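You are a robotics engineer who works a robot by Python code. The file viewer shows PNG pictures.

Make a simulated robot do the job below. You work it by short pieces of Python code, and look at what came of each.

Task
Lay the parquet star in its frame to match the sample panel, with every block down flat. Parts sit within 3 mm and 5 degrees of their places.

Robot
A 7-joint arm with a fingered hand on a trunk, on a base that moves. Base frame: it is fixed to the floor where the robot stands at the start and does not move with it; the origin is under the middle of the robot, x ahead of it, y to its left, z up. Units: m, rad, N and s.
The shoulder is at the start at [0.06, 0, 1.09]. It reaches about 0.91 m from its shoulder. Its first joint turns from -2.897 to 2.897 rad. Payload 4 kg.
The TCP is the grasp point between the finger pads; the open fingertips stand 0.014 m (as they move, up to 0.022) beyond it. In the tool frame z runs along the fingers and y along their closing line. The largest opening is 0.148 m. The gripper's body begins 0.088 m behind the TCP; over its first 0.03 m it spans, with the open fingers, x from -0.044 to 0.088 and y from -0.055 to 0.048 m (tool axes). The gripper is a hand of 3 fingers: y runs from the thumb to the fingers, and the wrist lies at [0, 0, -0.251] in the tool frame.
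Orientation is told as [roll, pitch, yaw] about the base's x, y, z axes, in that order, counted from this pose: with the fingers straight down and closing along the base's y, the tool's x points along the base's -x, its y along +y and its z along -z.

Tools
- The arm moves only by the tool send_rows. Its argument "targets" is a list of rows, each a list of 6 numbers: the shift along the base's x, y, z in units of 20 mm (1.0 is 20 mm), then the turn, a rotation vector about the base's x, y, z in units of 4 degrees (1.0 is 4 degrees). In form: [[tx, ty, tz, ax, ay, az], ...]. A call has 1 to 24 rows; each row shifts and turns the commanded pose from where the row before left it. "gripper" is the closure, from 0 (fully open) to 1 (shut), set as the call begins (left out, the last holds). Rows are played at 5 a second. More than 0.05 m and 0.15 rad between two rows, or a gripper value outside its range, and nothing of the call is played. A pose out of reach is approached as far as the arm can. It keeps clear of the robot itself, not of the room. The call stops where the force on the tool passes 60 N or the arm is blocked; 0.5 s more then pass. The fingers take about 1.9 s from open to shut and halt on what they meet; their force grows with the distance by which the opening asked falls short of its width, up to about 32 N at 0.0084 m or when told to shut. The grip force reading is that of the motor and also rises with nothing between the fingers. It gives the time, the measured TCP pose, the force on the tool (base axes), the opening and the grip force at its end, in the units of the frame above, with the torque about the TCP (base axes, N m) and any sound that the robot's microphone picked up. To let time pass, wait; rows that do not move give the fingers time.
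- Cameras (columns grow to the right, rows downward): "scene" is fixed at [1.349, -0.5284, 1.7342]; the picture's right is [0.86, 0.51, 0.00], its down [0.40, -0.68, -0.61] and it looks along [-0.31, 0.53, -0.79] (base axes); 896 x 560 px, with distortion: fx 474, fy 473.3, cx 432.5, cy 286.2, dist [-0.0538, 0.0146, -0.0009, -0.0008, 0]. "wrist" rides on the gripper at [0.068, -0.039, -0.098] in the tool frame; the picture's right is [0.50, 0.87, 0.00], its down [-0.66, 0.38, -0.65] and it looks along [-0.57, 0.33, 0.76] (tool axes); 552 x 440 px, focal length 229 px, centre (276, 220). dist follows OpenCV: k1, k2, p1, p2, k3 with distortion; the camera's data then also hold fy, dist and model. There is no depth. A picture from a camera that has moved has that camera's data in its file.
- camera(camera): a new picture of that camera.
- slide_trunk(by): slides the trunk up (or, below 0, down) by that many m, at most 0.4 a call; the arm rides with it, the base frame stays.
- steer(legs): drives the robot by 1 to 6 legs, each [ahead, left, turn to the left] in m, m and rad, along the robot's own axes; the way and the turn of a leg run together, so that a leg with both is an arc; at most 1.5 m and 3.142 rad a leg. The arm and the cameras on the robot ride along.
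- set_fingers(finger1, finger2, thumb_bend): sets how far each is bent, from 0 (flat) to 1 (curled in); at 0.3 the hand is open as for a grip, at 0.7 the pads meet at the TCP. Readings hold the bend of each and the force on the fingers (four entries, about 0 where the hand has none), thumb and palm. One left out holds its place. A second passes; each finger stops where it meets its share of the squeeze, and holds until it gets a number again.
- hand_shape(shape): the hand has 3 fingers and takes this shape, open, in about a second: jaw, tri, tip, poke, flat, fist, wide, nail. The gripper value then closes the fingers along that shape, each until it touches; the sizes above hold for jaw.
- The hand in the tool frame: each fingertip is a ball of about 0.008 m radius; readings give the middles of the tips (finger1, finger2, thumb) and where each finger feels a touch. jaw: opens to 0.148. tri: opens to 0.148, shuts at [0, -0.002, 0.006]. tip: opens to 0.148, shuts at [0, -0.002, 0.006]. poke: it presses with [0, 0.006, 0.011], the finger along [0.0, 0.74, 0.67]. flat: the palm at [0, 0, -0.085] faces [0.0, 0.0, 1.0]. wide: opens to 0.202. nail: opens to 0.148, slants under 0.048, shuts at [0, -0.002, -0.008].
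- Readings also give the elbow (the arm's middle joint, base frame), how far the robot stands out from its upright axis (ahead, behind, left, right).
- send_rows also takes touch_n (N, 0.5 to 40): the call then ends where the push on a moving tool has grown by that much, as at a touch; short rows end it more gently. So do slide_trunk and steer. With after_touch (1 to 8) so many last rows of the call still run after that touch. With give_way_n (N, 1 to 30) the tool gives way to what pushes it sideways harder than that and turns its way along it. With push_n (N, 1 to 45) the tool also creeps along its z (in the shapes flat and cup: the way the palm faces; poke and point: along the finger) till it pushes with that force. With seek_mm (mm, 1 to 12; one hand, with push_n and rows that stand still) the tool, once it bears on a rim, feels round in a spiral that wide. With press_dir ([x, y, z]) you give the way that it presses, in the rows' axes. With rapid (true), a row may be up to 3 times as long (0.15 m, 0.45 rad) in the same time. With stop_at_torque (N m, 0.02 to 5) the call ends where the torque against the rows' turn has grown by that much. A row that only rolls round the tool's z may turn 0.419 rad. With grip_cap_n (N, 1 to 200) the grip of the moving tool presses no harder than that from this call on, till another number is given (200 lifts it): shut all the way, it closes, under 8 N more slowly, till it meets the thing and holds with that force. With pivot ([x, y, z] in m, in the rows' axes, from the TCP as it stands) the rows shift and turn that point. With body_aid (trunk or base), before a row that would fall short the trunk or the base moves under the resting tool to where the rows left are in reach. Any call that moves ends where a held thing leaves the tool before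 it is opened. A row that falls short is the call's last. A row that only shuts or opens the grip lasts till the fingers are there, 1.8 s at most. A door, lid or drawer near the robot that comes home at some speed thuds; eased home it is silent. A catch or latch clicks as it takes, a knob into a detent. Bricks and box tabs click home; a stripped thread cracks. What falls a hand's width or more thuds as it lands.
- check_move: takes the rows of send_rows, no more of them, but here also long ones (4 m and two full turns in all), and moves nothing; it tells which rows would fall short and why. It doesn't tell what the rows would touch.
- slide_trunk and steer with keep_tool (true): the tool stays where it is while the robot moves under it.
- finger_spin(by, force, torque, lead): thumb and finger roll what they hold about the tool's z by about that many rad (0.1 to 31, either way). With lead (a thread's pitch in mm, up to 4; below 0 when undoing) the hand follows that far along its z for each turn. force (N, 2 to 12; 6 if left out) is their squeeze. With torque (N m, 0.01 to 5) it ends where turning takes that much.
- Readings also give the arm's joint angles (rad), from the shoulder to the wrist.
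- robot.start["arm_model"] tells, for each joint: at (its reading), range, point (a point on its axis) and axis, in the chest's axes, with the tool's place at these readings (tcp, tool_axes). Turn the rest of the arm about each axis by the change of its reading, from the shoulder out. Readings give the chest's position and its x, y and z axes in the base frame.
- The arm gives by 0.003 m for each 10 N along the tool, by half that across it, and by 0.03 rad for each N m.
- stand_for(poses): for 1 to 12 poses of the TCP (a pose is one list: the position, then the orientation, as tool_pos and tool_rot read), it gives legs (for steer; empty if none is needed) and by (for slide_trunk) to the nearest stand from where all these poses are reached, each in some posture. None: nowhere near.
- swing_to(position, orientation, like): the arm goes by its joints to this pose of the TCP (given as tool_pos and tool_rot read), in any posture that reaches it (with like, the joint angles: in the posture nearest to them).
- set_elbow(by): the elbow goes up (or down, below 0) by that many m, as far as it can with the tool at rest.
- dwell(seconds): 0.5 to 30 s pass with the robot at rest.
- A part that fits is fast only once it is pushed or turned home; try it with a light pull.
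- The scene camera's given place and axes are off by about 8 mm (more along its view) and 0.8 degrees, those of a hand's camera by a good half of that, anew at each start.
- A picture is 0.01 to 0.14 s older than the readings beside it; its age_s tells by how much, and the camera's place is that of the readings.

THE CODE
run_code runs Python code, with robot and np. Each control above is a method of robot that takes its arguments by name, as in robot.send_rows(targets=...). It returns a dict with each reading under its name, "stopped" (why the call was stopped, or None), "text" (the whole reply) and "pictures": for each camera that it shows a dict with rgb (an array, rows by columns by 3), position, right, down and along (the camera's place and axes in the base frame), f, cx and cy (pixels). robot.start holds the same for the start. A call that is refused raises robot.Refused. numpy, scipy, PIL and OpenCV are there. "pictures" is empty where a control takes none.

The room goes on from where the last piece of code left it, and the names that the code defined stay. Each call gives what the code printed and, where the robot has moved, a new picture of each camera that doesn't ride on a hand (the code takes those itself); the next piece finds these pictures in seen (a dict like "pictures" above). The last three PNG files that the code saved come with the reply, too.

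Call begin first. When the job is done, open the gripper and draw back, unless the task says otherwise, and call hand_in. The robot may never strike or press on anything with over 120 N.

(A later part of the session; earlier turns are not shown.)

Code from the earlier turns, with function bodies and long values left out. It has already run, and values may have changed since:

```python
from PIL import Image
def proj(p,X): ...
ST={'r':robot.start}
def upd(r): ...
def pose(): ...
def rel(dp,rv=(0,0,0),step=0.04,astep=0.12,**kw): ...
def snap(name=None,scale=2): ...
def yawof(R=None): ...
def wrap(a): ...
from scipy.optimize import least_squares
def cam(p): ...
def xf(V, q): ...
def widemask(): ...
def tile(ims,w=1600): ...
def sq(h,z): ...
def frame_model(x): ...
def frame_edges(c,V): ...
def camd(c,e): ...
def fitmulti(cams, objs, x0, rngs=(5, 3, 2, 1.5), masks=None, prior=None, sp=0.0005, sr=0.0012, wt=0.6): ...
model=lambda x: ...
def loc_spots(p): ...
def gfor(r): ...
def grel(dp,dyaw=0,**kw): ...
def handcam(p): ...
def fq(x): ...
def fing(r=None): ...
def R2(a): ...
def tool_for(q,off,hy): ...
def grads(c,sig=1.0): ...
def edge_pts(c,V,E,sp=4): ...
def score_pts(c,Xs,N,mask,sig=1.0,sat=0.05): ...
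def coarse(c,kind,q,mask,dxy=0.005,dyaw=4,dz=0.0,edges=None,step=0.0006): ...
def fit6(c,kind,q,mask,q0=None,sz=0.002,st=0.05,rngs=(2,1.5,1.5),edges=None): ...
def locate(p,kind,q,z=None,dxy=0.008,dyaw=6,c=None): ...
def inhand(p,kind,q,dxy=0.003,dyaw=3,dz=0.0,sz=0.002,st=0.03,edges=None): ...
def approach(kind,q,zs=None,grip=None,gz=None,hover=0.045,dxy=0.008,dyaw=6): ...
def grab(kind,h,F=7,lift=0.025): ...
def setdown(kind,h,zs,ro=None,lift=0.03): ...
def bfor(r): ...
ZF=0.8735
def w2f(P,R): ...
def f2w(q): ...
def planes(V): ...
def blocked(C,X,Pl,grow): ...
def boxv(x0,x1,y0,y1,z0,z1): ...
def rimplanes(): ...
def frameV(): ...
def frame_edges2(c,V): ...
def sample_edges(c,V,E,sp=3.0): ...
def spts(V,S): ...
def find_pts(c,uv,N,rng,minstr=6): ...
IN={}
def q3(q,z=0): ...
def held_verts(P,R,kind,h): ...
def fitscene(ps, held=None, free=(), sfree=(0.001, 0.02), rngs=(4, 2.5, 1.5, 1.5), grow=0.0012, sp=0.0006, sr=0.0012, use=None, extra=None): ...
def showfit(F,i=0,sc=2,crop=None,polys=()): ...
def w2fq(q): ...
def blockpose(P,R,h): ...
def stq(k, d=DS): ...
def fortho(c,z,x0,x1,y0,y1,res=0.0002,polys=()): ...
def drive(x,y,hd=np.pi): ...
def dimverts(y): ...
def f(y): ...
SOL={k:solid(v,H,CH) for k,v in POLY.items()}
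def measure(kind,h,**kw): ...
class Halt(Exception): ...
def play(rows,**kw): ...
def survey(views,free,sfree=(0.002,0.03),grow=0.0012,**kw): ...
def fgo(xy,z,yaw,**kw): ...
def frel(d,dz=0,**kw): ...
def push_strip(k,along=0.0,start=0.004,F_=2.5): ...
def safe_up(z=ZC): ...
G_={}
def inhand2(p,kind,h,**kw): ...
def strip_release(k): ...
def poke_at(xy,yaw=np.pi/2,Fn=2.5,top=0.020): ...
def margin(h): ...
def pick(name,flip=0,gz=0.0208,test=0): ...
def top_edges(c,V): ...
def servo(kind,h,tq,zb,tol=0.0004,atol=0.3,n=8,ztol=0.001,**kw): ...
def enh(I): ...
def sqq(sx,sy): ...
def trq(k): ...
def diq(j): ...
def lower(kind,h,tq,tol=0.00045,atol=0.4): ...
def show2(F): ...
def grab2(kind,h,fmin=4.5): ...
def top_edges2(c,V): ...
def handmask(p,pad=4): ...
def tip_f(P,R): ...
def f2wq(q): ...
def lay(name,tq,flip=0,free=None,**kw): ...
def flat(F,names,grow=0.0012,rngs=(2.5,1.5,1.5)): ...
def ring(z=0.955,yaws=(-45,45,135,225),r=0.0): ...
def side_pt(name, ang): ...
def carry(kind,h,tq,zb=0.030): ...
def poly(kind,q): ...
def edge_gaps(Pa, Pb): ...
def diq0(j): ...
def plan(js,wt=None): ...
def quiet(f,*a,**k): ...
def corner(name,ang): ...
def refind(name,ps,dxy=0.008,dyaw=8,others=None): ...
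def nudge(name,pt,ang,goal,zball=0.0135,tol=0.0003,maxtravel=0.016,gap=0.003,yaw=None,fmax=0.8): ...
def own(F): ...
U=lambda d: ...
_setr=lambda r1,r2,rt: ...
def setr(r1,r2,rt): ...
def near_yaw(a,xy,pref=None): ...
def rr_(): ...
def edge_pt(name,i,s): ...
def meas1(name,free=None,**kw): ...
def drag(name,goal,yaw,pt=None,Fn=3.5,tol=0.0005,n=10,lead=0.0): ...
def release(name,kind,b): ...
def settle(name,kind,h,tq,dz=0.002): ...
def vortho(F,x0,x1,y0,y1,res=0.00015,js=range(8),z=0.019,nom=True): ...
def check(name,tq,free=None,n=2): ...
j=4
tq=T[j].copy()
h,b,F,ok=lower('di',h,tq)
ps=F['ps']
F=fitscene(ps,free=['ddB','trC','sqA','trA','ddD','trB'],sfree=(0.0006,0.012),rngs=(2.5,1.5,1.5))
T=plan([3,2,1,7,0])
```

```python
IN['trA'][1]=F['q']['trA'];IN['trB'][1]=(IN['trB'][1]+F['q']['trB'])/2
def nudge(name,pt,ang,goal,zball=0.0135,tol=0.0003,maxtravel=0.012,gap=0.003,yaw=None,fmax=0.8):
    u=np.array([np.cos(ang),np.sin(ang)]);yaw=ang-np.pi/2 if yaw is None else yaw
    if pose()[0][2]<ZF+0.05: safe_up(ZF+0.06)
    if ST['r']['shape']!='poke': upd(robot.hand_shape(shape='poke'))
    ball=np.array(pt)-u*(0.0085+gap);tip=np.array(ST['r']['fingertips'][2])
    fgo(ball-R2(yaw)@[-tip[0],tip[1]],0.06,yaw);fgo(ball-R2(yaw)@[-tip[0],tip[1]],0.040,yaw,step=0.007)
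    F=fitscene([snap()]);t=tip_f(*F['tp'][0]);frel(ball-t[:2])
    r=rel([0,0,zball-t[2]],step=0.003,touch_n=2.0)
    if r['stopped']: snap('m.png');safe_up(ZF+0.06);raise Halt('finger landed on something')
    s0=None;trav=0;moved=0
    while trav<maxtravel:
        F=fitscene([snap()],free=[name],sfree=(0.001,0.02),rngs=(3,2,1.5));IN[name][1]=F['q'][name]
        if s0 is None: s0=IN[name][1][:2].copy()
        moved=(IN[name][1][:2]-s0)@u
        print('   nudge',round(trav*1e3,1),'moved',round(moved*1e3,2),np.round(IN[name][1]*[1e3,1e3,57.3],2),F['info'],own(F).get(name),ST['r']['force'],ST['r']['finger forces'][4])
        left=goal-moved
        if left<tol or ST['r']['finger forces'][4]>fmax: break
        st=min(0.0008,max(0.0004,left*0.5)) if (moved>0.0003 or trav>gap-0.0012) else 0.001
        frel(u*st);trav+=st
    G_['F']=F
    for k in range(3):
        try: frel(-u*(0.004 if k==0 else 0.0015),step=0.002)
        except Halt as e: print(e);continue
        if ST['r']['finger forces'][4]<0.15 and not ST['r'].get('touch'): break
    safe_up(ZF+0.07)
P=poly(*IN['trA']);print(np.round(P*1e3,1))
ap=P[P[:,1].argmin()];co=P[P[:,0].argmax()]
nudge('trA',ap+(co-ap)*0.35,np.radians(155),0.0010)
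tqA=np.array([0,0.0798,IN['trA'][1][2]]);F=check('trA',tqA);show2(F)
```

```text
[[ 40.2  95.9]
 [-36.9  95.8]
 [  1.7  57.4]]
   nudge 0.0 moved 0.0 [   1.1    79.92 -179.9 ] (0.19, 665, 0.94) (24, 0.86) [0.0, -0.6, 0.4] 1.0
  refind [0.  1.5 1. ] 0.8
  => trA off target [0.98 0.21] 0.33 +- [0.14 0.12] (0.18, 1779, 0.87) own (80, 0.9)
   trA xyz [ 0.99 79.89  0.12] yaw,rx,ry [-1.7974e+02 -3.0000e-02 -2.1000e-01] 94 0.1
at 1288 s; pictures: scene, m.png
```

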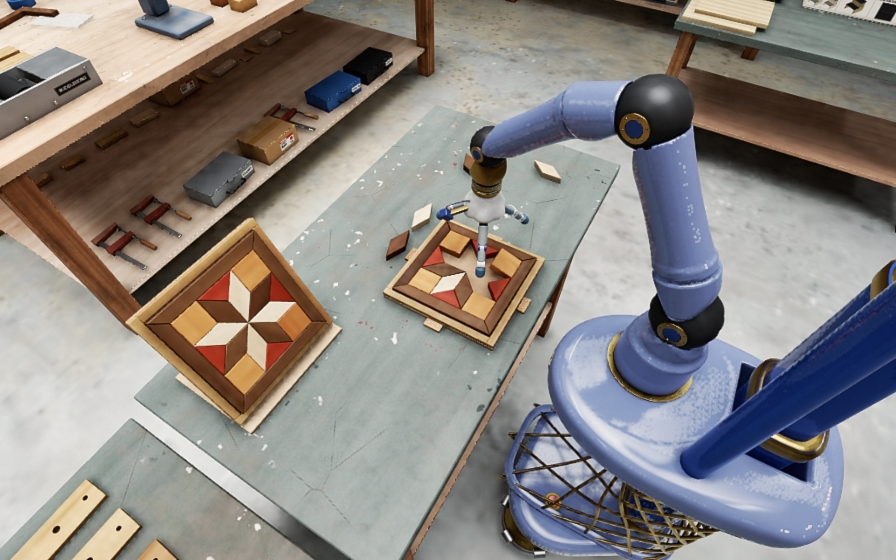

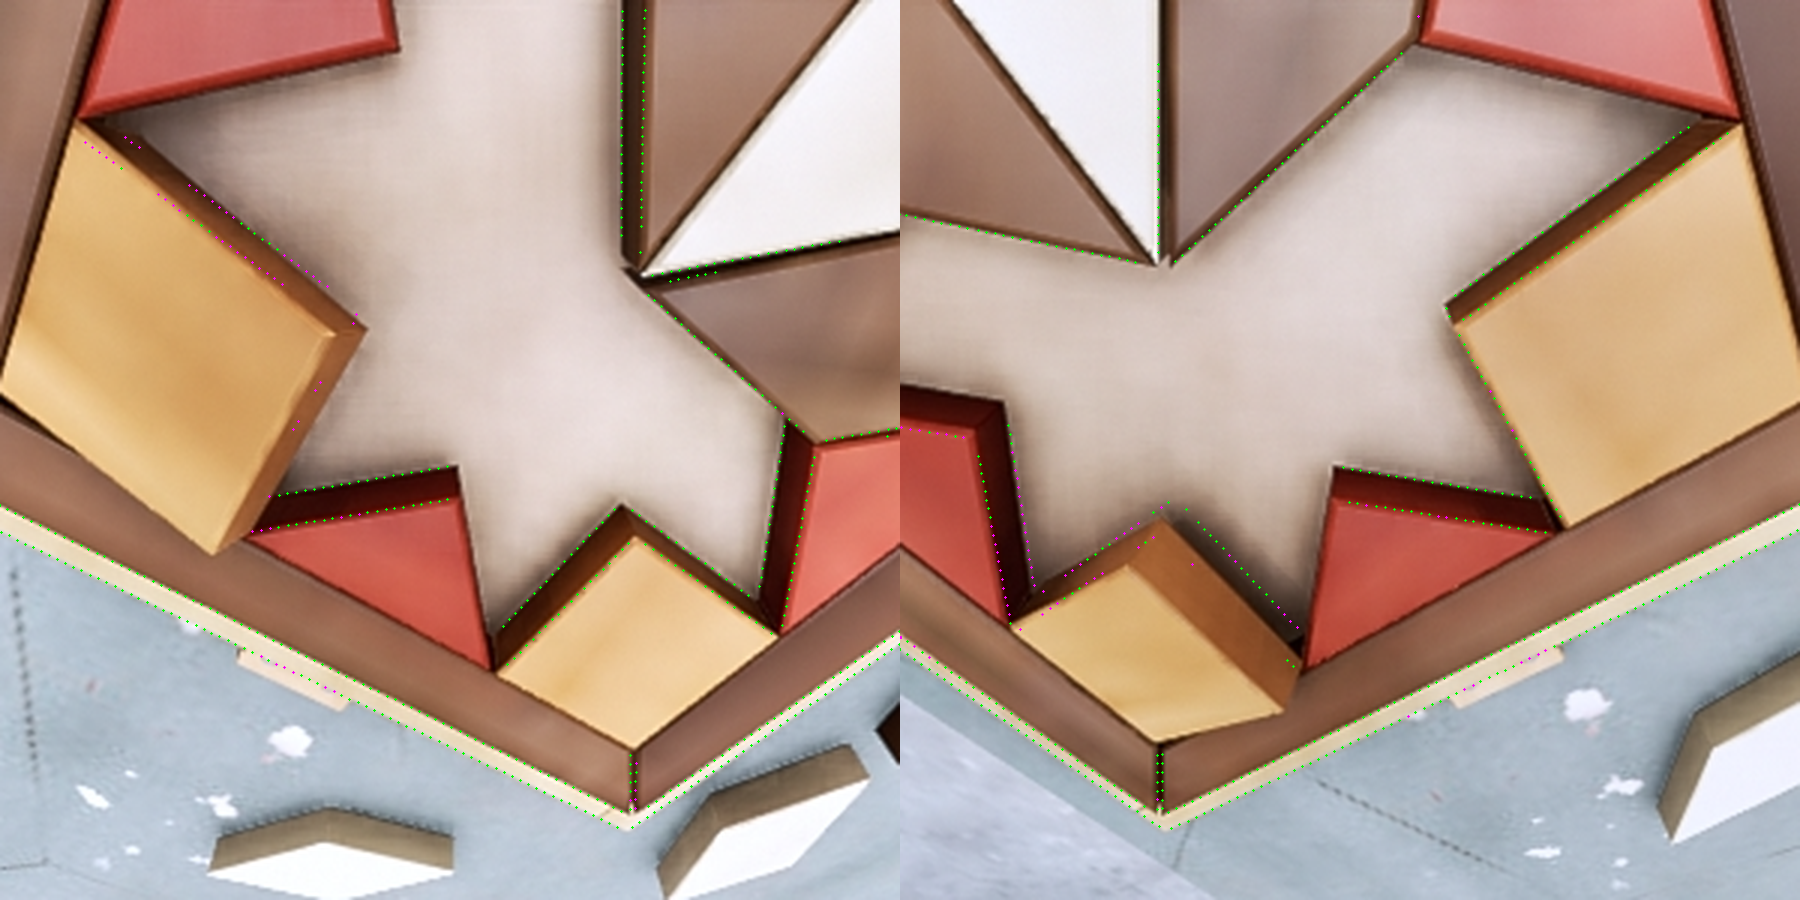

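```python
ps=list(F['ps'])
for yaw in (-0.6,2.2+np.pi/2):
    pass
print(np.degrees(yawof()),ST['r']['tool_pos'])
for xy,yaw in [((0.045,0.045),np.radians(15)),((0.05,0.06),np.radians(-60))]:
    fgo(xy,0.075,yaw);ps.append(snap())
sq_old=IN.pop('sqC');Fs=fitscene(ps);Fs['ps']=ps;print(Fs['info'])
def rawtile(ps,sc=2):
    ims=[Image.fromarray(p['rgb']).resize((552*sc,440*sc),Image.BICUBIC) for p in ps];return ims
ims=[]
for c in Fs['cams']:
    u=proj(c,np.array([[0.068,0.068,0.02]]))[0];x0=int(np.clip(u[0]-110,0,552-220));y0=int(np.clip(u[1]-110,0,440-220));print(x0,y0)
    ims.append(Image.fromarray(c['rgb'][y0:y0+220,x0:x0+220]).resize((880,880),Image.BICUBIC))
O=Image.new('RGB',(1760,1760))
for i,m in enumerate(ims): O.paste(m,(880*(i%2),880*(i//2)))
O.save('m.png')
```

```text
23.949635836468406 [1.0634, 0.1509, 0.9414]
(0.21, 3503, 0.8)
70 12
101 108
162 95
183 70
at 1291 s; pictures: scene, m.png
```

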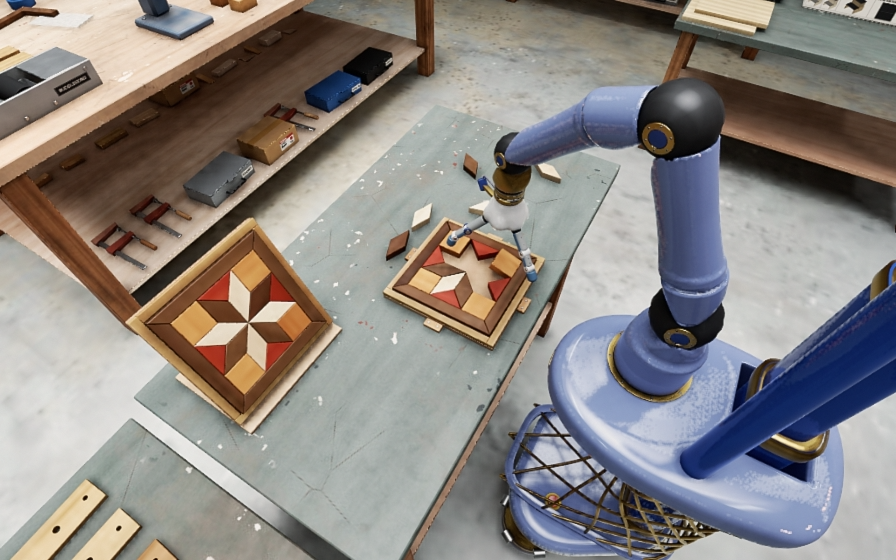

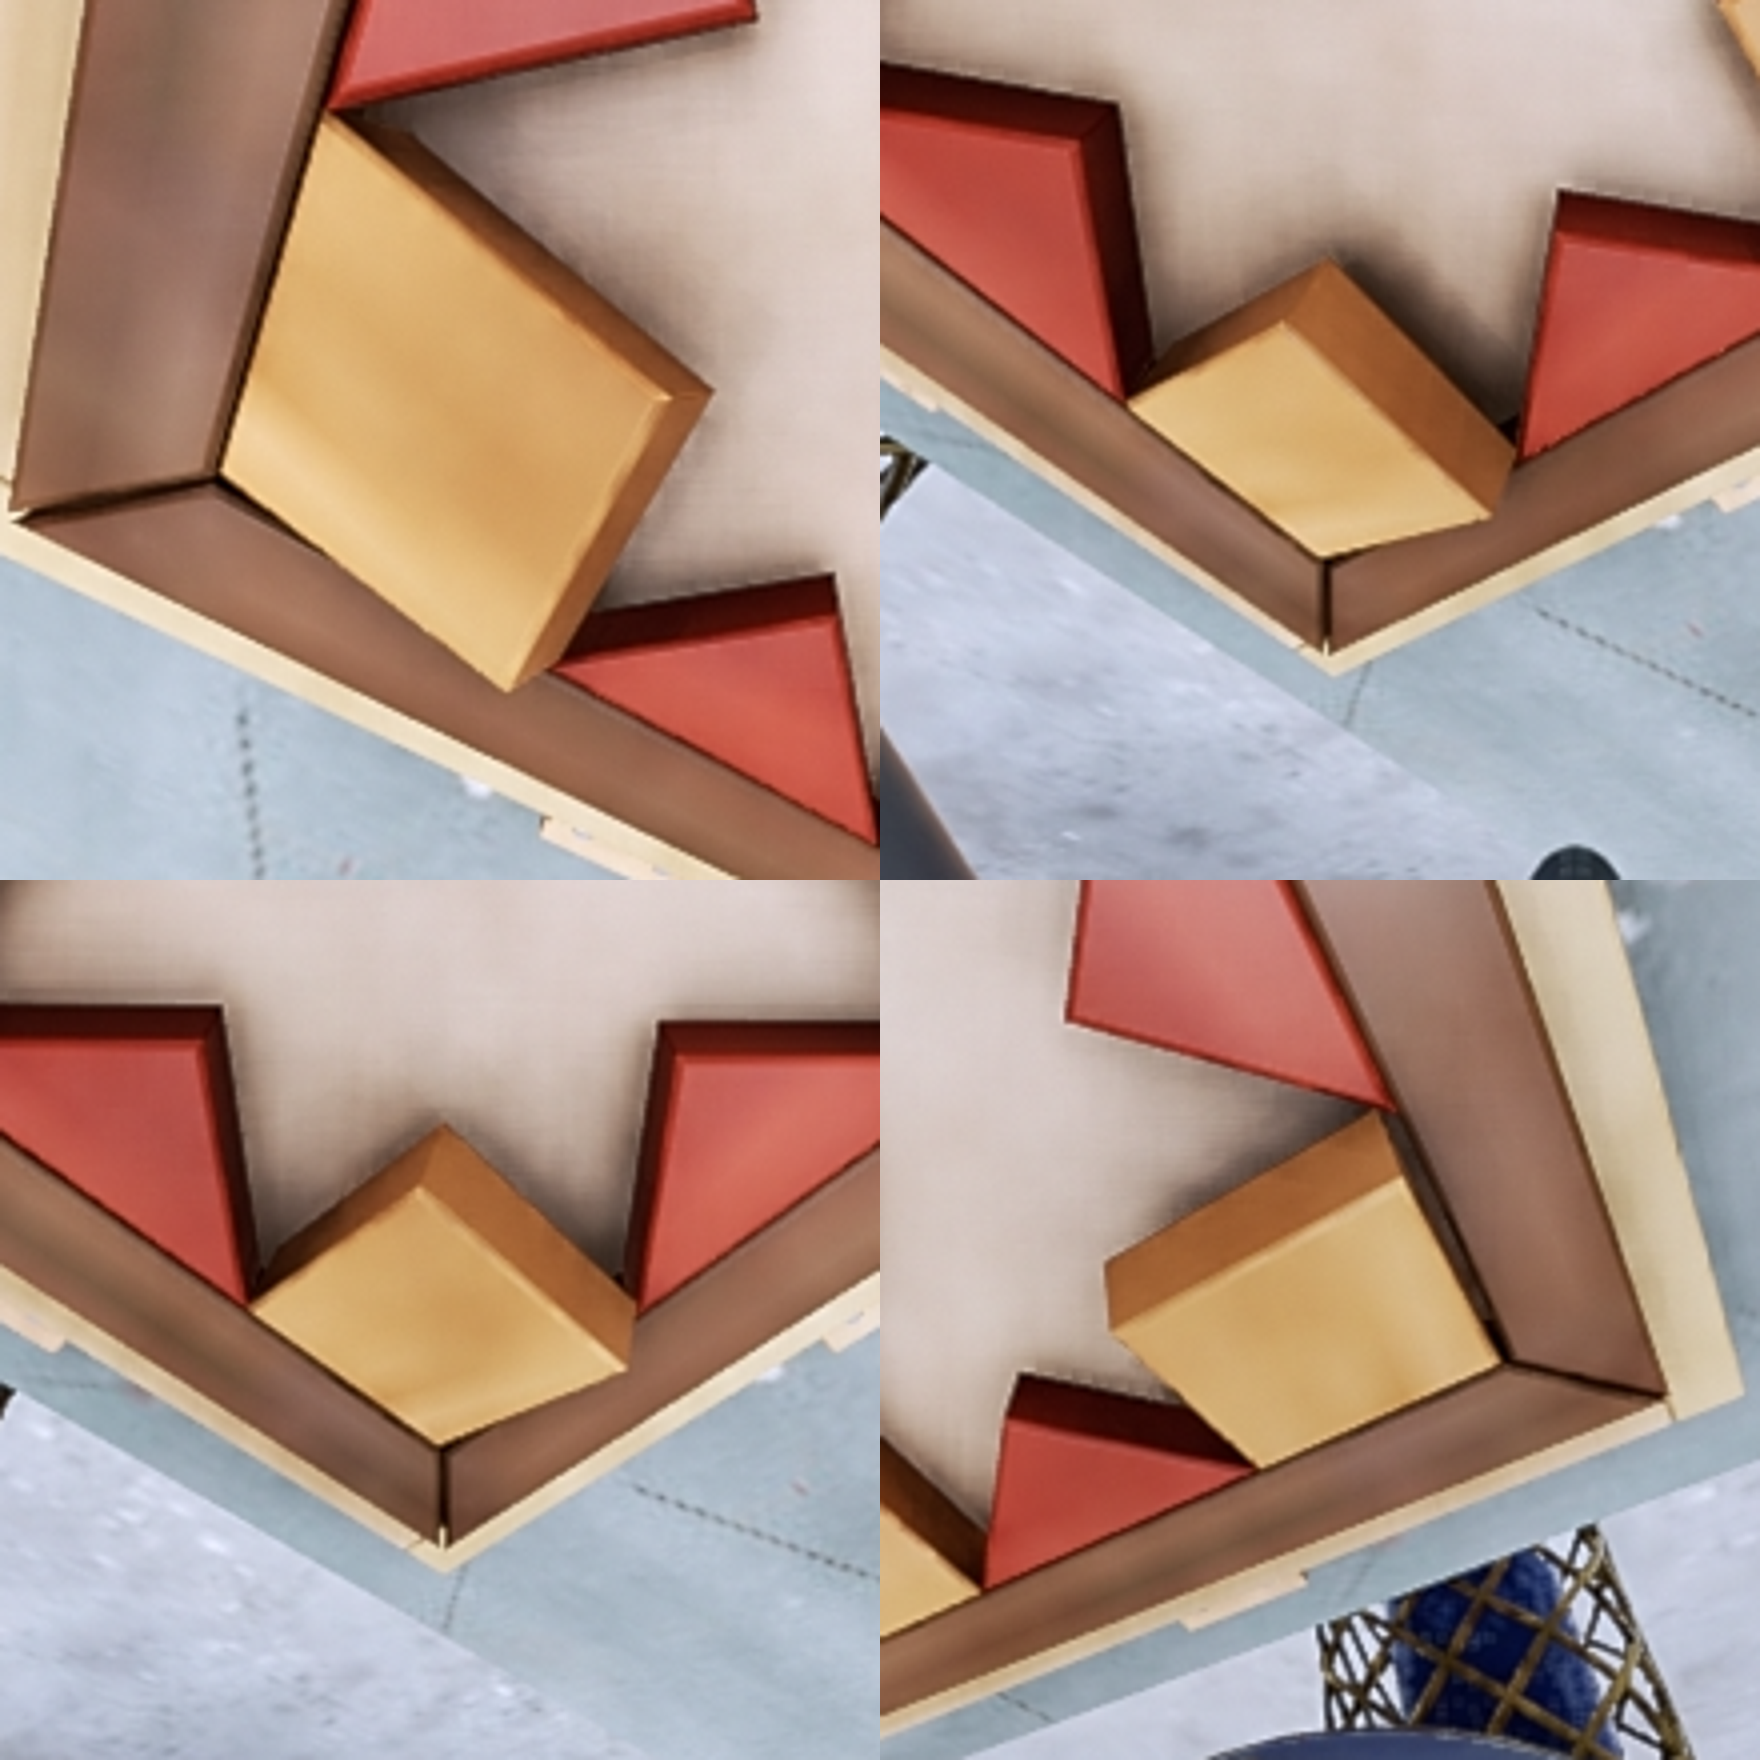

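```python
def fit6f(F,kind,x0,rngs=(6,4,2.5,1.5,1.5),excl=None):
    x=np.array(x0,float);PL=[planes(xf(SOL[a],q3(b))) for m,(a,b) in IN.items() if m!=excl]+rimplanes()
    for rng in rngs:
        V=xf(SOL[kind],x);M=[]
        for c,p in zip(F['cams'],F['ps']):
            S=sample_edges(c,V,top_edges2(c,V))
            if not len(S): continue
            X=spts(V,S);uv=proj(c,X);ok=~handmask(p,3)[np.round(uv[:,1]).astype(int),np.round(uv[:,0]).astype(int)]
            for Pl in PL: ok&=~blocked(c['position'],X,Pl,0.0012)
            if ok.sum()<2: continue
            S=S[ok];U,g=find_pts(c,uv[ok],S[:,3:],rng);M.append((c,S[g],U[g]))
        def f(x):
            V=xf(SOL[kind],x);r=np.concatenate([((proj(c,spts(V,S))-U)*S[:,3:]).sum(1) for c,S,U in M]);kk=max(.35,rng/5)
            return np.sign(r)*kk*np.sqrt(np.log1p((r/kk)**2))
        s=least_squares(f,x,x_scale='jac',max_nfev=30);x=s.x
    return x,len(s.fun),float(np.median(np.abs(s.fun)))
x,n,m=fit6f(Fs,'sq',[0.064,0.068,0.0085,0,0,np.radians(18)]);print(fq(x),n,m);print(np.round(xf(SOL['sq'],x)*1e3,1))
print(np.round(poly(*IN['trA'])*1e3,1),np.round(poly(*IN['trB'])*1e3,1))
r=upd(robot.hand_shape(shape='poke'));upd(robot.dwell(seconds=0.7));print(ST['r']['fingertips'],ST['r']['bend'])
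```

```text
xyz [63.61 65.98  8.62] yaw,rx,ry [ 0.36  1.05 18.06] 470 0.15780636556032962
[[37.4 38.1 16.6]
 [90.  38.6 -0.5]
 [89.8 93.9  0.6]
 [37.3 93.3 17.7]
 [43.  37.8 33.7]
 [95.5 38.3 16.6]
 [95.4 93.5 17.7]
 [42.8 93.  34.8]
 [45.5 39.8 35.1]
 [94.3 40.2 19.2]
 [94.1 91.5 20.2]
 [45.4 91.  36.1]]
[[ 39.4  96.3]
 [-37.7  95.7]
 [  1.2  57.4]] [[ 96.1 -37.8]
 [ 95.3  39.3]
 [ 57.2   0.4]]
[[0.016, 0.0089, -0.0327], [-0.0159, 0.0091, -0.0316], [-0.0004, 0.0006, 0.0065]] [0.78, 0.78, 0.89]
at 1294 s; pictures: scene
```

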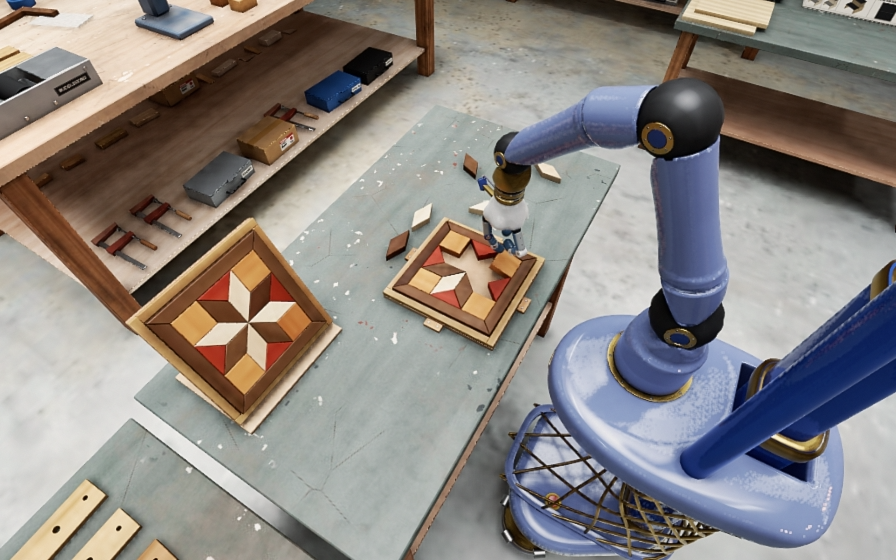

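```python
yaw=np.radians(-60);tip=np.array(ST['r']['fingertips'][2]);o=R2(yaw)@np.array([-tip[0],tip[1]])
fgo(np.array([0.053,0.072])-o,0.065,yaw);fgo(np.array([0.053,0.072])-o,0.054,yaw,step=0.004)
for k in range(6):
    z=pose()[0][2]-ZF
    if z<0.036: break
    r=rel([0,0,max(-0.006,0.0345-z)],step=0.001,touch_n=2.5);print(round((pose()[0][2]-ZF)*1e3,1),r['force'],r['finger forces'][4],bool(r['stopped']))
    if r['stopped'] and r['force'][2]>3.5: break
p=snap();Image.fromarray(p['rgb']).resize((1104,880),Image.BICUBIC).save('m.png')
```

```text
49.7 [-0.9, -0.4, -1.3] 0.0 False
44.2 [0.5, 0.1, 0.2] 0.0 False
37.2 [-0.4, 0.5, 0.3] 0.0 False
34.9 [0.1, 0.0, 0.0] 0.0 False
at 1301 s; pictures: scene, m.png
```

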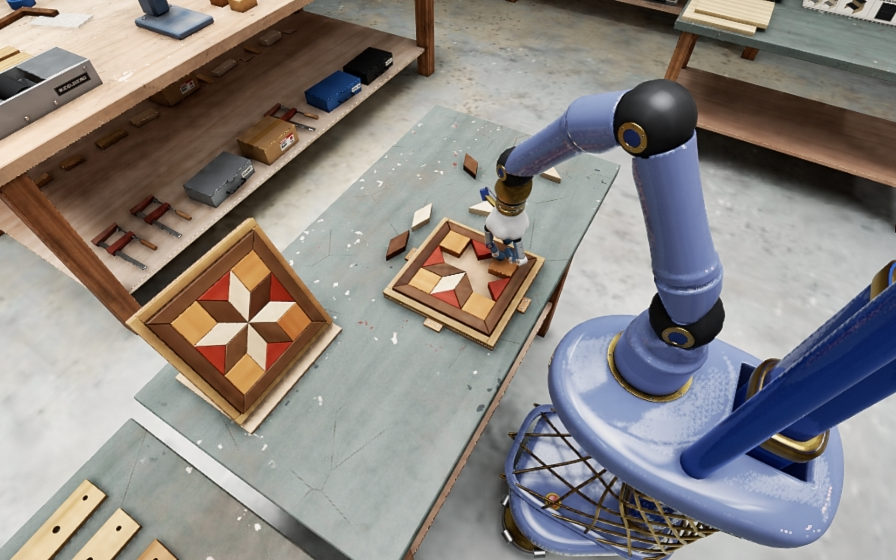

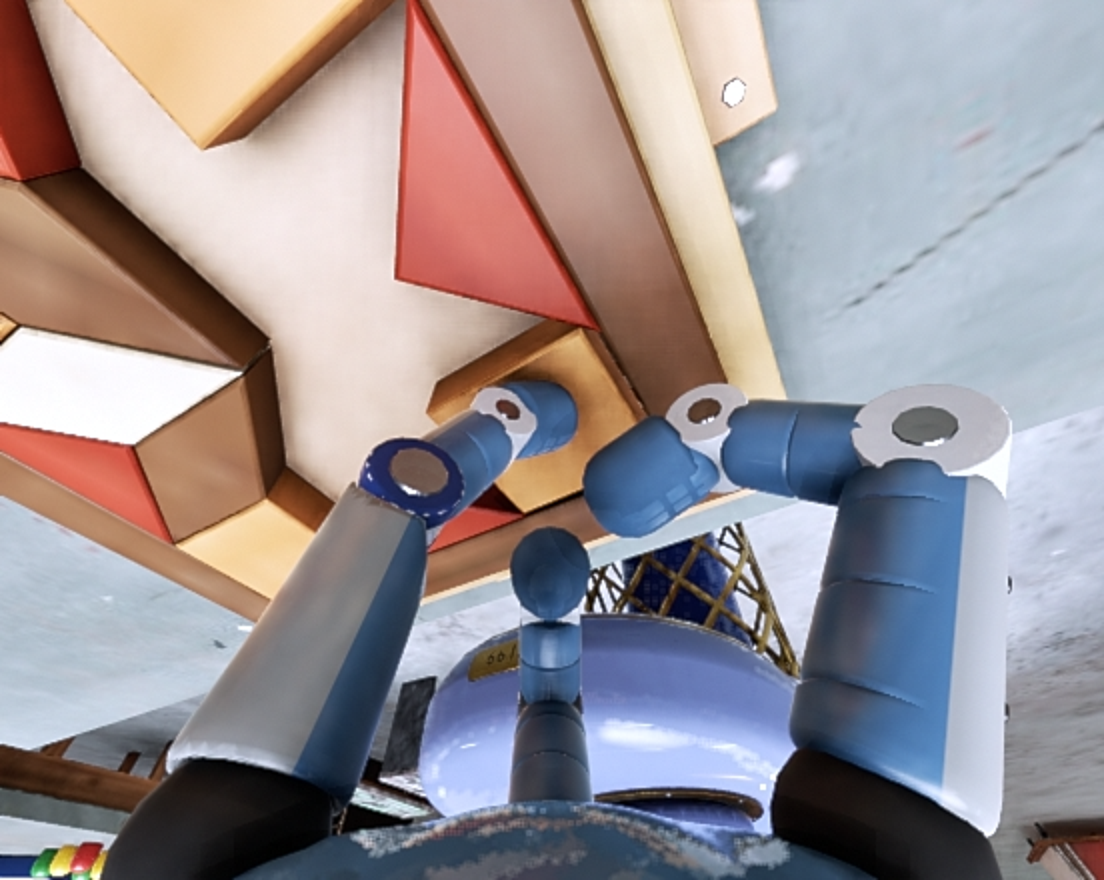

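```python
safe_up(ZF+0.07);upd(robot.hand_shape(shape='wide'));ps=[]
for xy,yaw in [((0.05,0.06),np.radians(-45)),((0.045,0.045),np.radians(15)),((0.05,0.045),np.radians(75))]:
    fgo(xy,0.068,yaw);ps.append(snap())
IN['sqC']=['sq',np.array([0.0635,0.066,0.0])]
q1,s=refind('sqC',ps,dxy=0.006,dyaw=6);IN['sqC'][1]=q1;print(q1,s)
for k in ('trA','trB'):
    q1,s=refind(k,ps,dxy=0.004,dyaw=3);print(k,np.round(q1*[1e3,1e3,57.3],1),s);IN[k][1]=q1
F=fitscene(ps,free=['sqC','trA','trB'],rngs=(2.5,1.5,1.5));F['ps']=ps
for k,v in F['q'].items(): IN[k][1]=v;print(k,np.round(v*[1e3,1e3,57.3],2),np.round(F['sdq'][k]*[1e3,1e3,57.3],2),own(F).get(k))
flat(F,['sqC','trA','trB']);show2(F);print(np.round(poly(*IN['sqC'])*1e3,1))
```

```text
[0.0645     0.065      0.03490659] 0.8760277154699996
trA [   0.5   81.  -179.6] 0.8289555166493145
trB [78.3 -1.4 89.6] 0.8568204053884934
sqC [64.66 64.88  1.73] [0.08 0.07 0.18] (326, 0.96)
trA [   0.84   79.81 -179.63] [0.11 0.09 0.24] (135, 0.88)
trB [78.74 -1.21 89.75] [0.06 0.09 0.15] (252, 0.93)
   sqC xyz [64.78 65.04  0.14] yaw,rx,ry [ 1.72  0.73 -0.64] 347 0.14
   trA xyz [ 0.7  79.72  0.19] yaw,rx,ry [-1.7952e+02 -1.0000e-01  5.0000e-01] 157 0.12
   trB xyz [ 7.872e+01 -1.140e+00 -3.000e-02] yaw,rx,ry [89.87  0.27  0.27] 274 0.14
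[[38.  36.5]
 [93.  38.2]
 [91.4 93.3]
 [36.3 91.6]]
at 1307 s; pictures: scene, m.png
```

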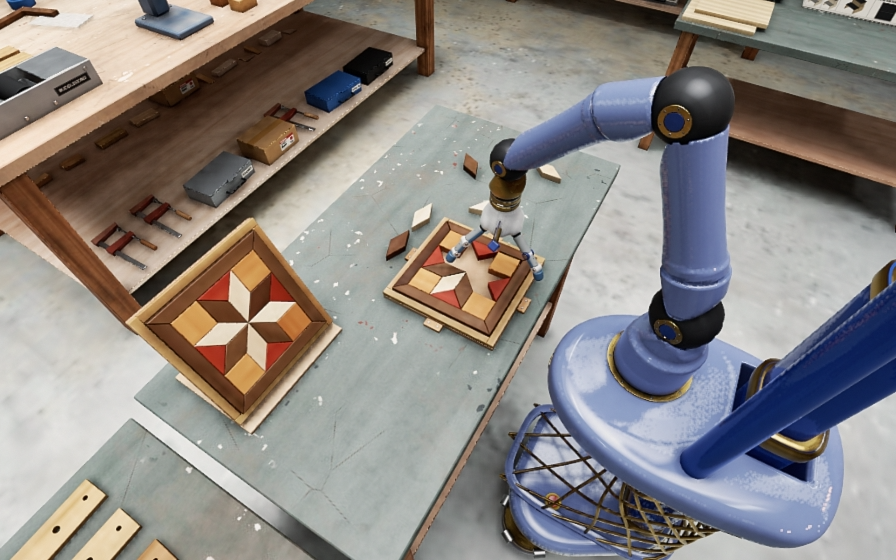

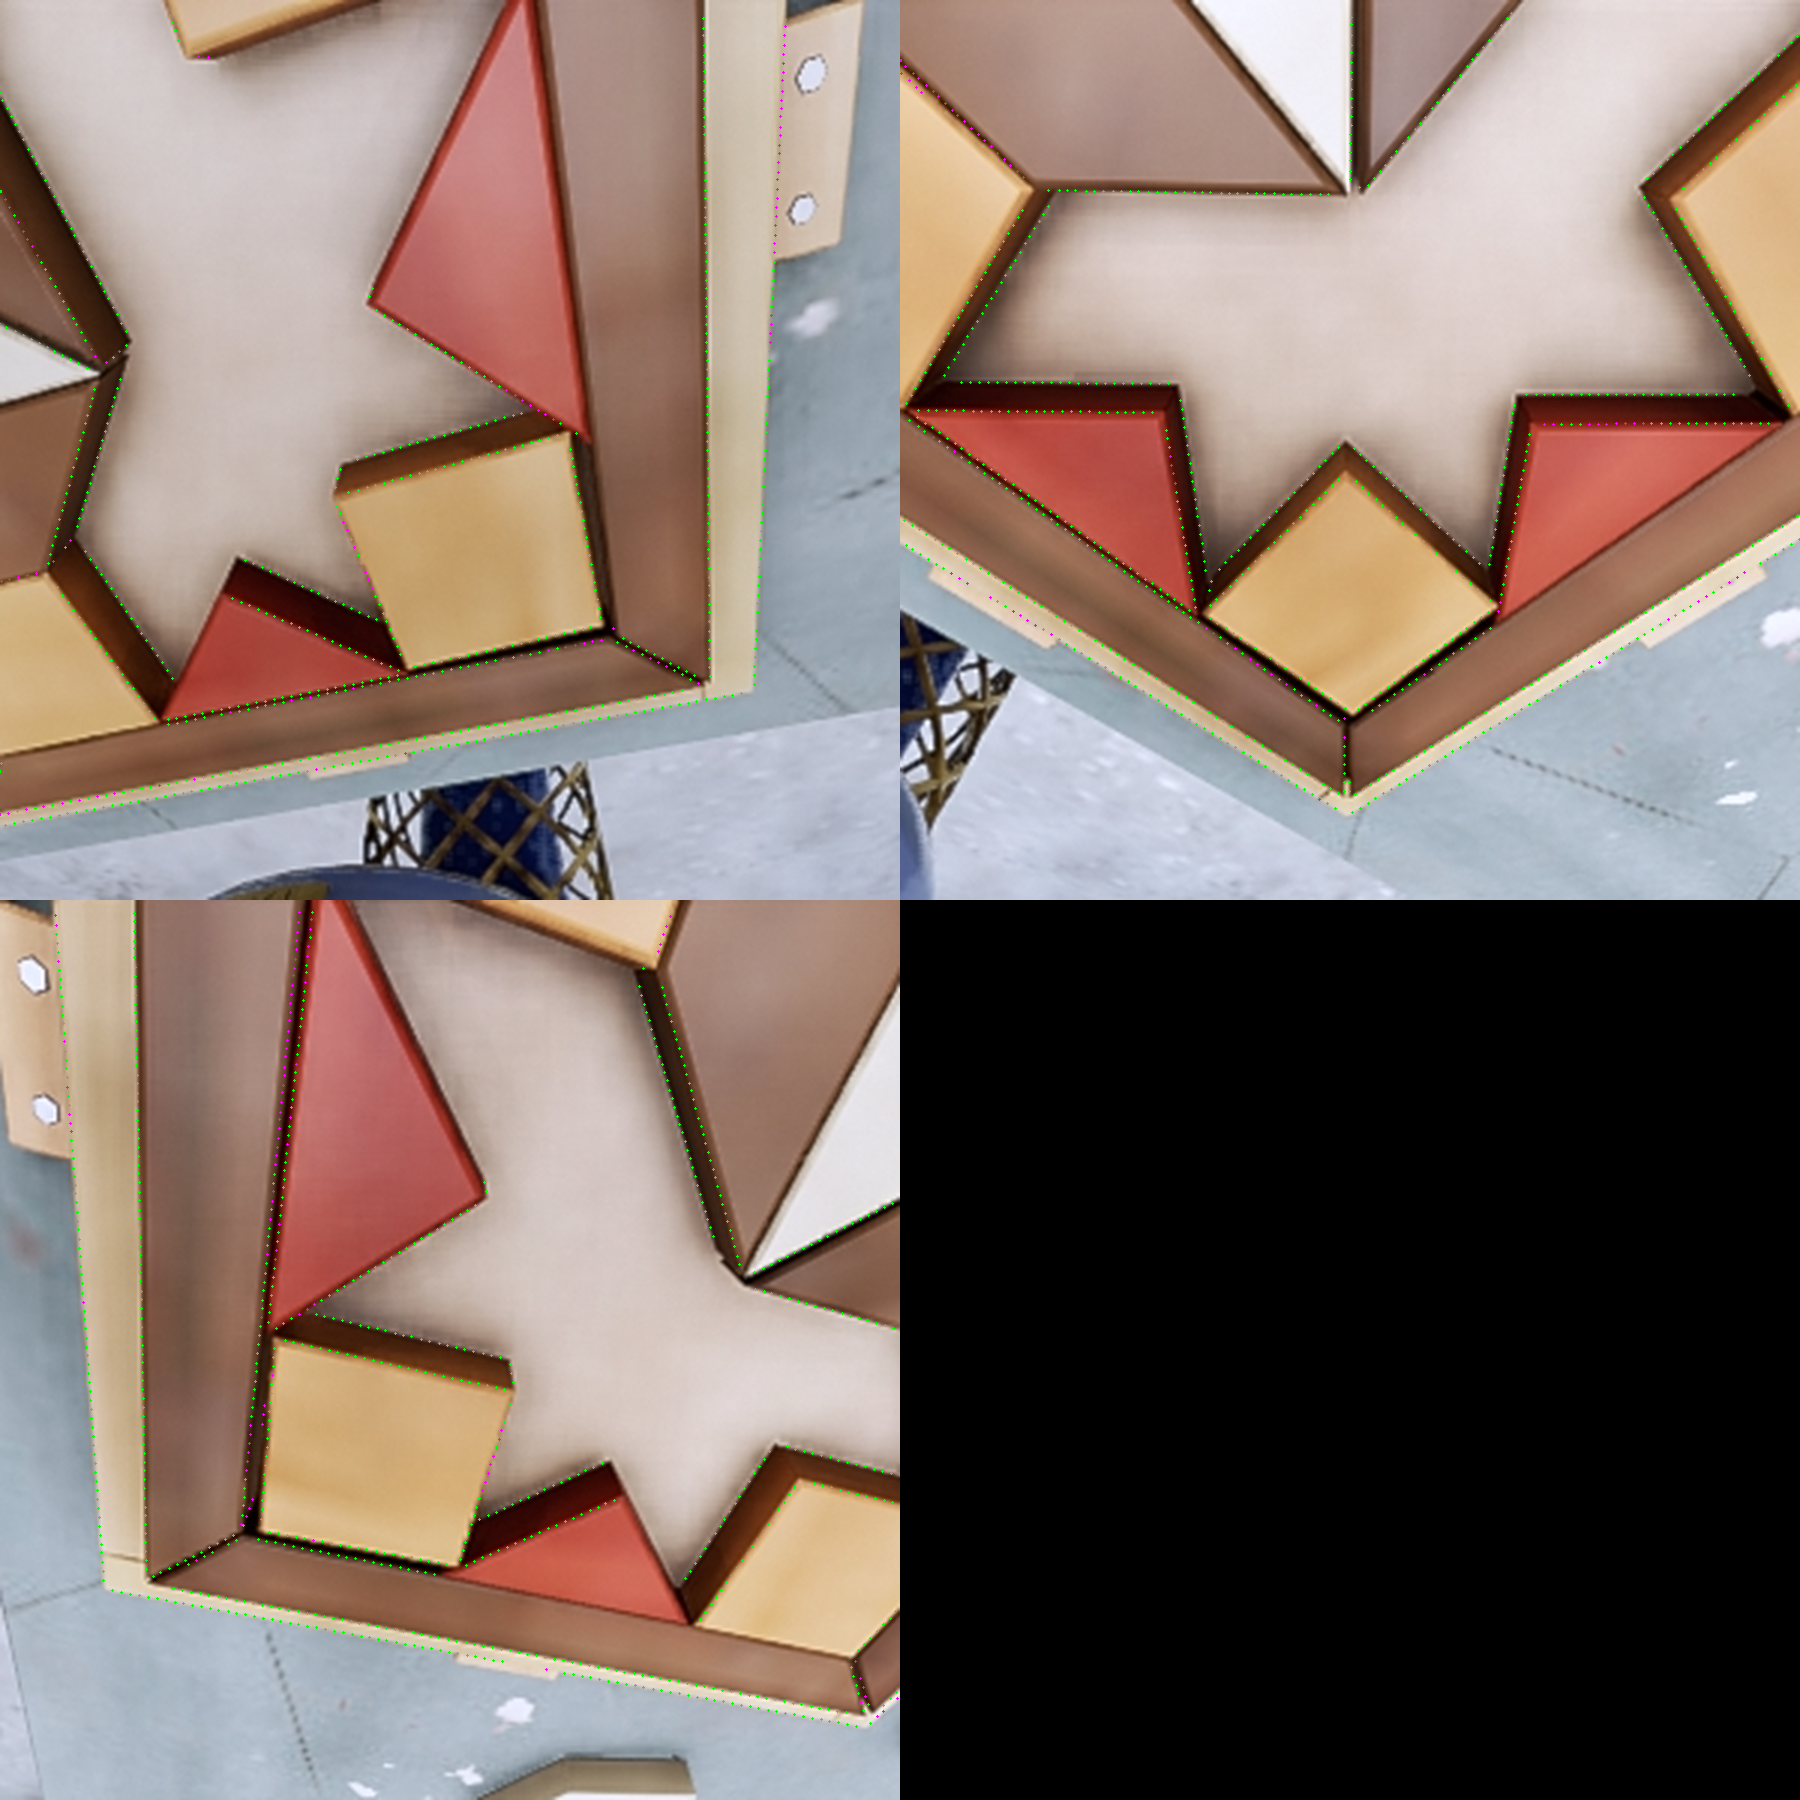

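```python
def pdist(P,X):
    # distance of 3D points X from the prism P (z 0..0.02)
    P=np.asarray(P);d=[];ins=np.ones(len(X),bool);sg=np.sign(np.cross(np.r_[P[1]-P[0],0],np.r_[P[2]-P[1],0])[2])
    for i in range(len(P)):
        a,b=P[i],P[(i+1)%len(P)];e=b-a;w=X[:,:2]-a;t=np.clip(w@e/(e@e),0,1);d.append(np.linalg.norm(w-t[:,None]*e,axis=1));ins&=sg*(e[0]*w[:,1]-e[1]*w[:,0])>=0
    d=np.where(ins,0,np.min(d,0));return np.hypot(d,np.maximum(X[:,2]-0.02,0))
def clear(name,pt,ang,yaw=None,zball=0.0135,gap=0.003):
    u=np.array([np.cos(ang),np.sin(ang)]);fd=ang if yaw is None else yaw+np.pi/2;v=np.array([-0.74*np.cos(fd),-0.74*np.sin(fd),0.67]);out={}
    s=np.linspace(0,0.05,26)[:,None];X=np.concatenate([np.r_[np.array(pt)-u*(0.0085+g),zball]+s*v for g in (gap+0.002,0,-0.002)])
    for k,(kind,q) in IN.items():
        d=pdist(poly(kind,q),X if k!=name else np.r_[np.array(pt)-u*(0.0085+gap),zball]+s*v).min()-(0.0105 if k!=name else 0.0085)
        if d<0.008: out[k]=round(d*1e3,1)
    return out
print('old nudge',clear('trA',ap+(co-ap)*0.35,np.radians(155)))
pt=corner('sqC',np.radians(45));print(pt,clear('sqC',pt,np.radians(45)))
nudge('sqC',pt,np.radians(44),0.0052,maxtravel=0.0105)
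F=check('sqC',np.array([0.068,0.068,0]),free=['trA','trB']);show2(F)
```

```text
old nudge {'trA': np.float64(2.8), 'sqC': np.float64(-8.1)}
[0.03795732 0.03651414] {'sqC': np.float64(3.0)}
   nudge 0.0 moved 0.0 [64.78 64.96  1.01] (0.28, 897, 0.75) (31, 1.0) [-1.3, -0.6, 0.2] 0.1
   nudge 1.0 moved 0.32 [64.83 65.36  0.89] (0.28, 902, 0.76) (36, 1.0) [-0.1, -0.3, 1.1] 0.1
   nudge 1.8 moved 0.21 [64.66 65.38  1.  ] (0.31, 875, 0.75) (33, 1.0) [-0.6, -0.2, 0.2] 0.0
   nudge 2.8 moved 0.17 [64.64 65.34  1.04] (0.31, 874, 0.75) (33, 1.0) [-0.4, -0.1, -1.1] 0.1
   nudge 3.6 moved 0.26 [64.84 65.27  1.07] (0.29, 864, 0.76) (34, 1.0) [-0.5, -0.2, 0.6] 0.2
   nudge 4.4 moved 0.28 [64.85 65.29  1.07] (0.3, 867, 0.75) (34, 1.0) [0.0, -0.5, 0.5] 0.2
   nudge 5.2 moved 1.15 [65.4  65.96  1.21] (0.31, 858, 0.73) (31, 1.0) [0.1, 0.8, 0.3] 0.2
   nudge 6.0 moved 2.25 [66.27 66.65  1.63] (0.3, 827, 0.74) (34, 1.0) [-0.1, 1.0, 0.0] 0.3
   nudge 6.8 moved 3.22 [67.09 67.2   1.84] (0.29, 821, 0.74) (33, 1.0) [0.1, -0.4, -0.3] 0.2
   nudge 7.6 moved 3.59 [67.6  67.21  0.9 ] (0.29, 812, 0.73) (32, 1.0) [0.9, -0.3, 0.5] 0.3
   nudge 8.4 moved 4.07 [67.62 67.87  0.78] (0.29, 812, 0.74) (33, 1.0) [-0.4, 0.3, 0.3] 0.2
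   nudge 9.0 moved 4.34 [68.   67.87  0.11] (0.29, 816, 0.72) (30, 1.0) [-1.9, -0.4, 0.1] 0.5
   nudge 9.4 moved 4.35 [68.01 67.87 -0.08] (0.28, 806, 0.74) (31, 1.0) [-0.6, -1.0, 0.4] 1.0
  refind [0. 0. 0.] 0.86
  => sqC off target [0.09 0.24] 0.05 +- [0.1  0.11] (0.17, 1849, 0.89) own (110, 0.92)
     trA [   1.09   79.87 -179.56] (169, 0.94)
     trB [78.86 -1.06 89.7 ] (255, 0.94)
   sqC xyz [68.25 68.33  0.07] yaw,rx,ry [ 0.02  0.28 -0.48] 124 0.1
at 1328 s; pictures: scene, m.png
```

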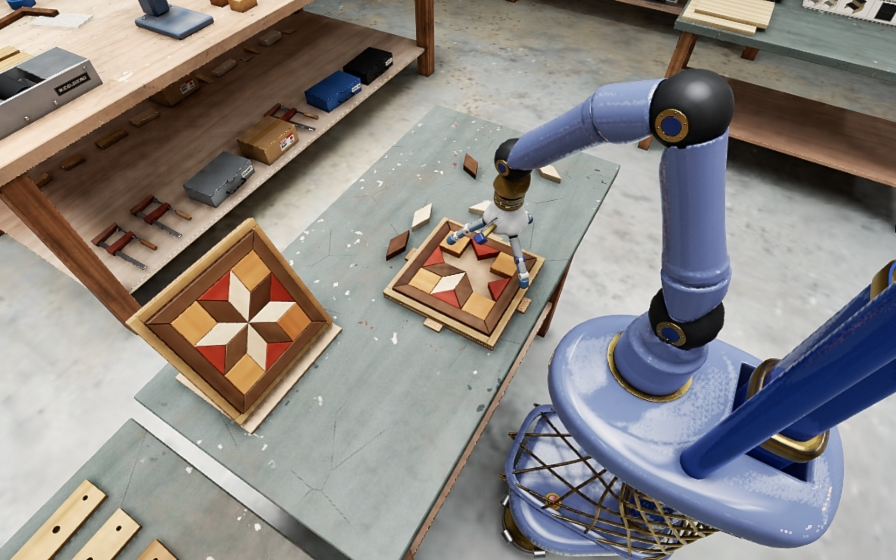

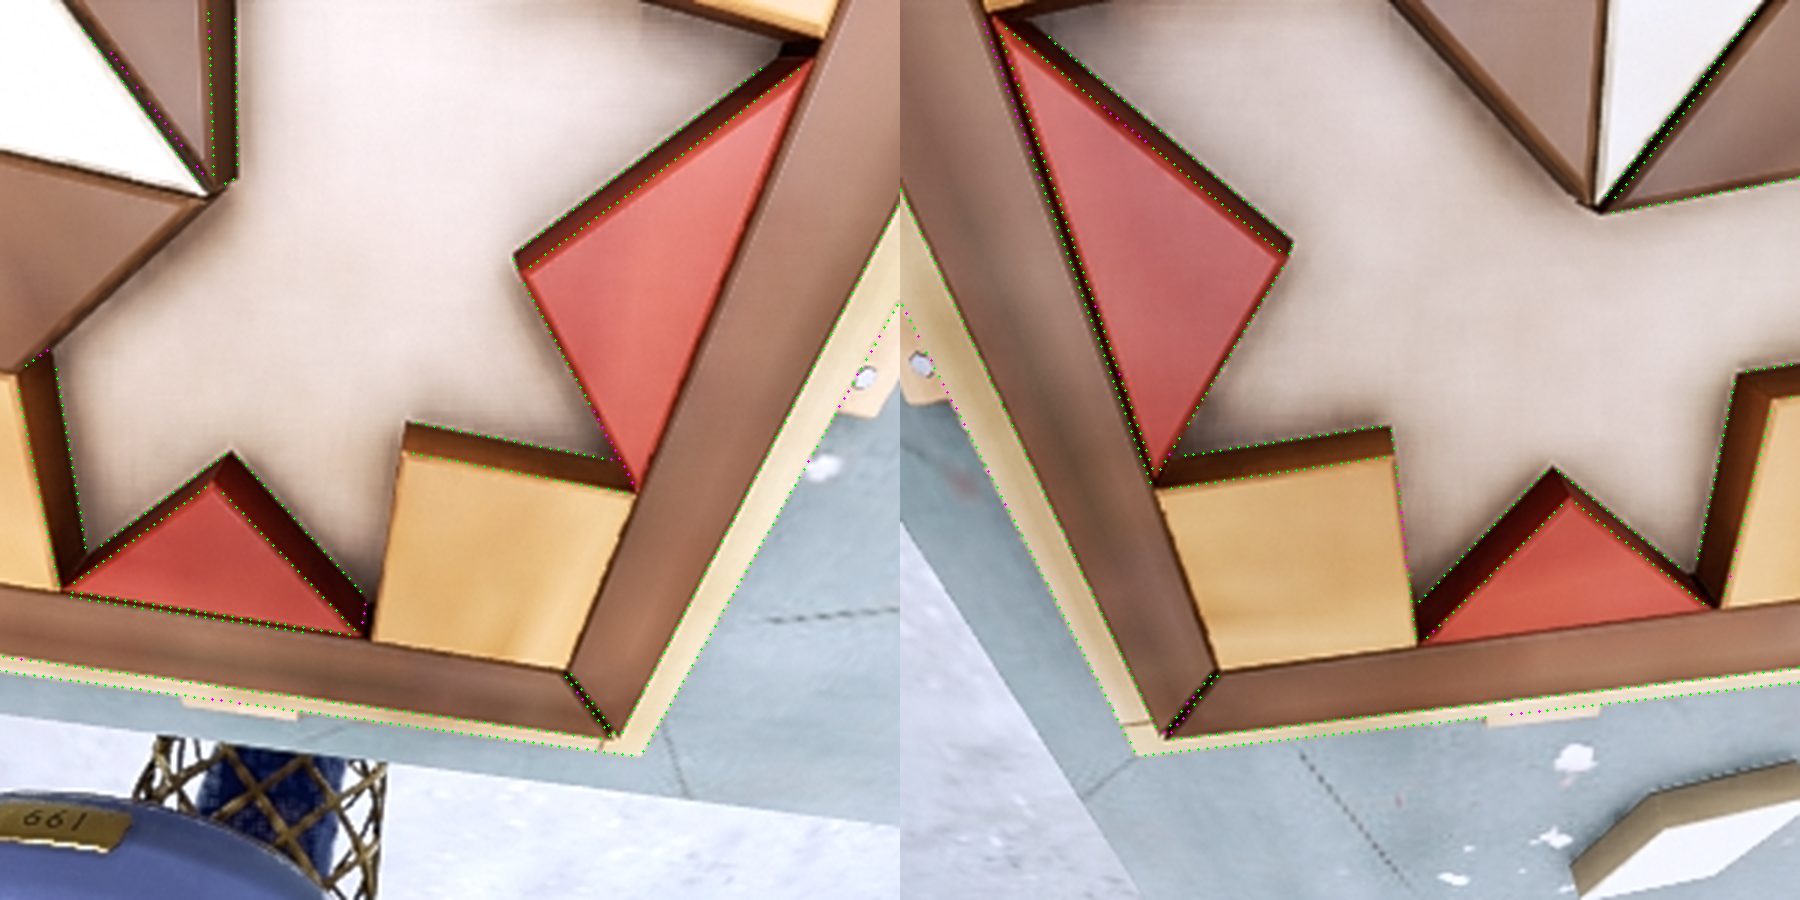

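```python
P=poly(*IN['trB']);ap=P[P[:,0].argmin()];co=P[P[:,1].argmin()];pt=ap+(co-ap)*0.3;print(np.round(pt*1e3,1))
for y in (-45,-60,-70,-80): print(y,clear('trB',pt,np.radians(42),yaw=np.radians(y)))
cl=clear('trB',pt,np.radians(42),yaw=np.radians(-72));assert min(cl.values())>1.5,cl
nudge('trB',pt,np.radians(42),0.0013,yaw=np.radians(-72),maxtravel=0.007)
F=check('trB',np.array([0.0799,0,np.pi/2]),free=['sqC','sqB']);show2(F)
```

```text
[ 67.8 -12.6]
-45 {'sqB': np.float64(0.6), 'trB': np.float64(3.0), 'ddD': np.float64(2.5)}
-60 {'sqB': np.float64(3.1), 'trB': np.float64(3.0), 'ddD': np.float64(2.9)}
-70 {'sqB': np.float64(5.1), 'trB': np.float64(3.0), 'ddD': np.float64(3.6)}
-80 {'sqB': np.float64(7.1), 'trB': np.float64(3.0), 'ddD': np.float64(4.8)}
   nudge 0.0 moved 0.0 [79.13 -1.2  89.89] (0.29, 616, 0.77) (34, 0.83) [-0.2, -0.2, 0.2] 0.0
   nudge 1.0 moved 0.09 [79.2  -1.14 89.98] (0.34, 622, 0.8) (38, 0.88) [-0.1, 0.2, -0.3] 0.0
   nudge 2.0 moved 0.77 [79.7  -0.67 89.95] (0.29, 614, 0.8) (37, 0.86) [-0.9, -0.1, -0.1] 0.0
   nudge 2.4 moved 0.77 [79.67 -0.64 89.94] (0.35, 620, 0.81) (36, 0.9) [0.1, 0.4, 1.1] 0.0
   nudge 2.8 moved 0.77 [79.68 -0.66 89.92] (0.38, 623, 0.79) (37, 0.93) [0.2, -0.8, -0.1] 0.1
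   nudge 3.2 moved 0.77 [79.66 -0.64 90.02] (0.3, 614, 0.8) (35, 0.88) [-0.5, 0.4, -0.3] 0.1
   nudge 3.6 moved 0.78 [79.73 -0.71 90.04] (0.27, 615, 0.78) (34, 0.81) [-0.1, 0.2, 1.0] 0.4
   nudge 4.0 moved 0.78 [79.75 -0.73 90.1 ] (0.29, 614, 0.79) (38, 0.9) [0.2, -0.5, -0.1] 0.3
   nudge 4.4 moved 0.75 [79.41 -0.39 90.08] (0.31, 616, 0.8) (38, 0.93) [-0.1, 0.6, -0.2] 0.2
   nudge 4.8 moved 1.37 [79.68  0.23 90.15] (0.32, 622, 0.82) (43, 0.91) [-0.5, 0.5, 0.9] 0.5
  refind [1.5 0.  0. ] 0.82
  => trB off target [-0.21  0.55] -0.1 +- [0.11 0.13] (0.19, 1848, 0.9) own (90, 1.0)
     sqC [6.799e+01 6.837e+01 2.000e-02] (158, 0.93)
     sqB [  67.41  -68.36 -179.79] (107, 0.96)
   trB xyz [80.11  0.53 -0.64] yaw,rx,ry [ 8.974e+01 -2.100e-01 -5.000e-02] 95 0.09
at 1347 s; pictures: scene, m.png
```

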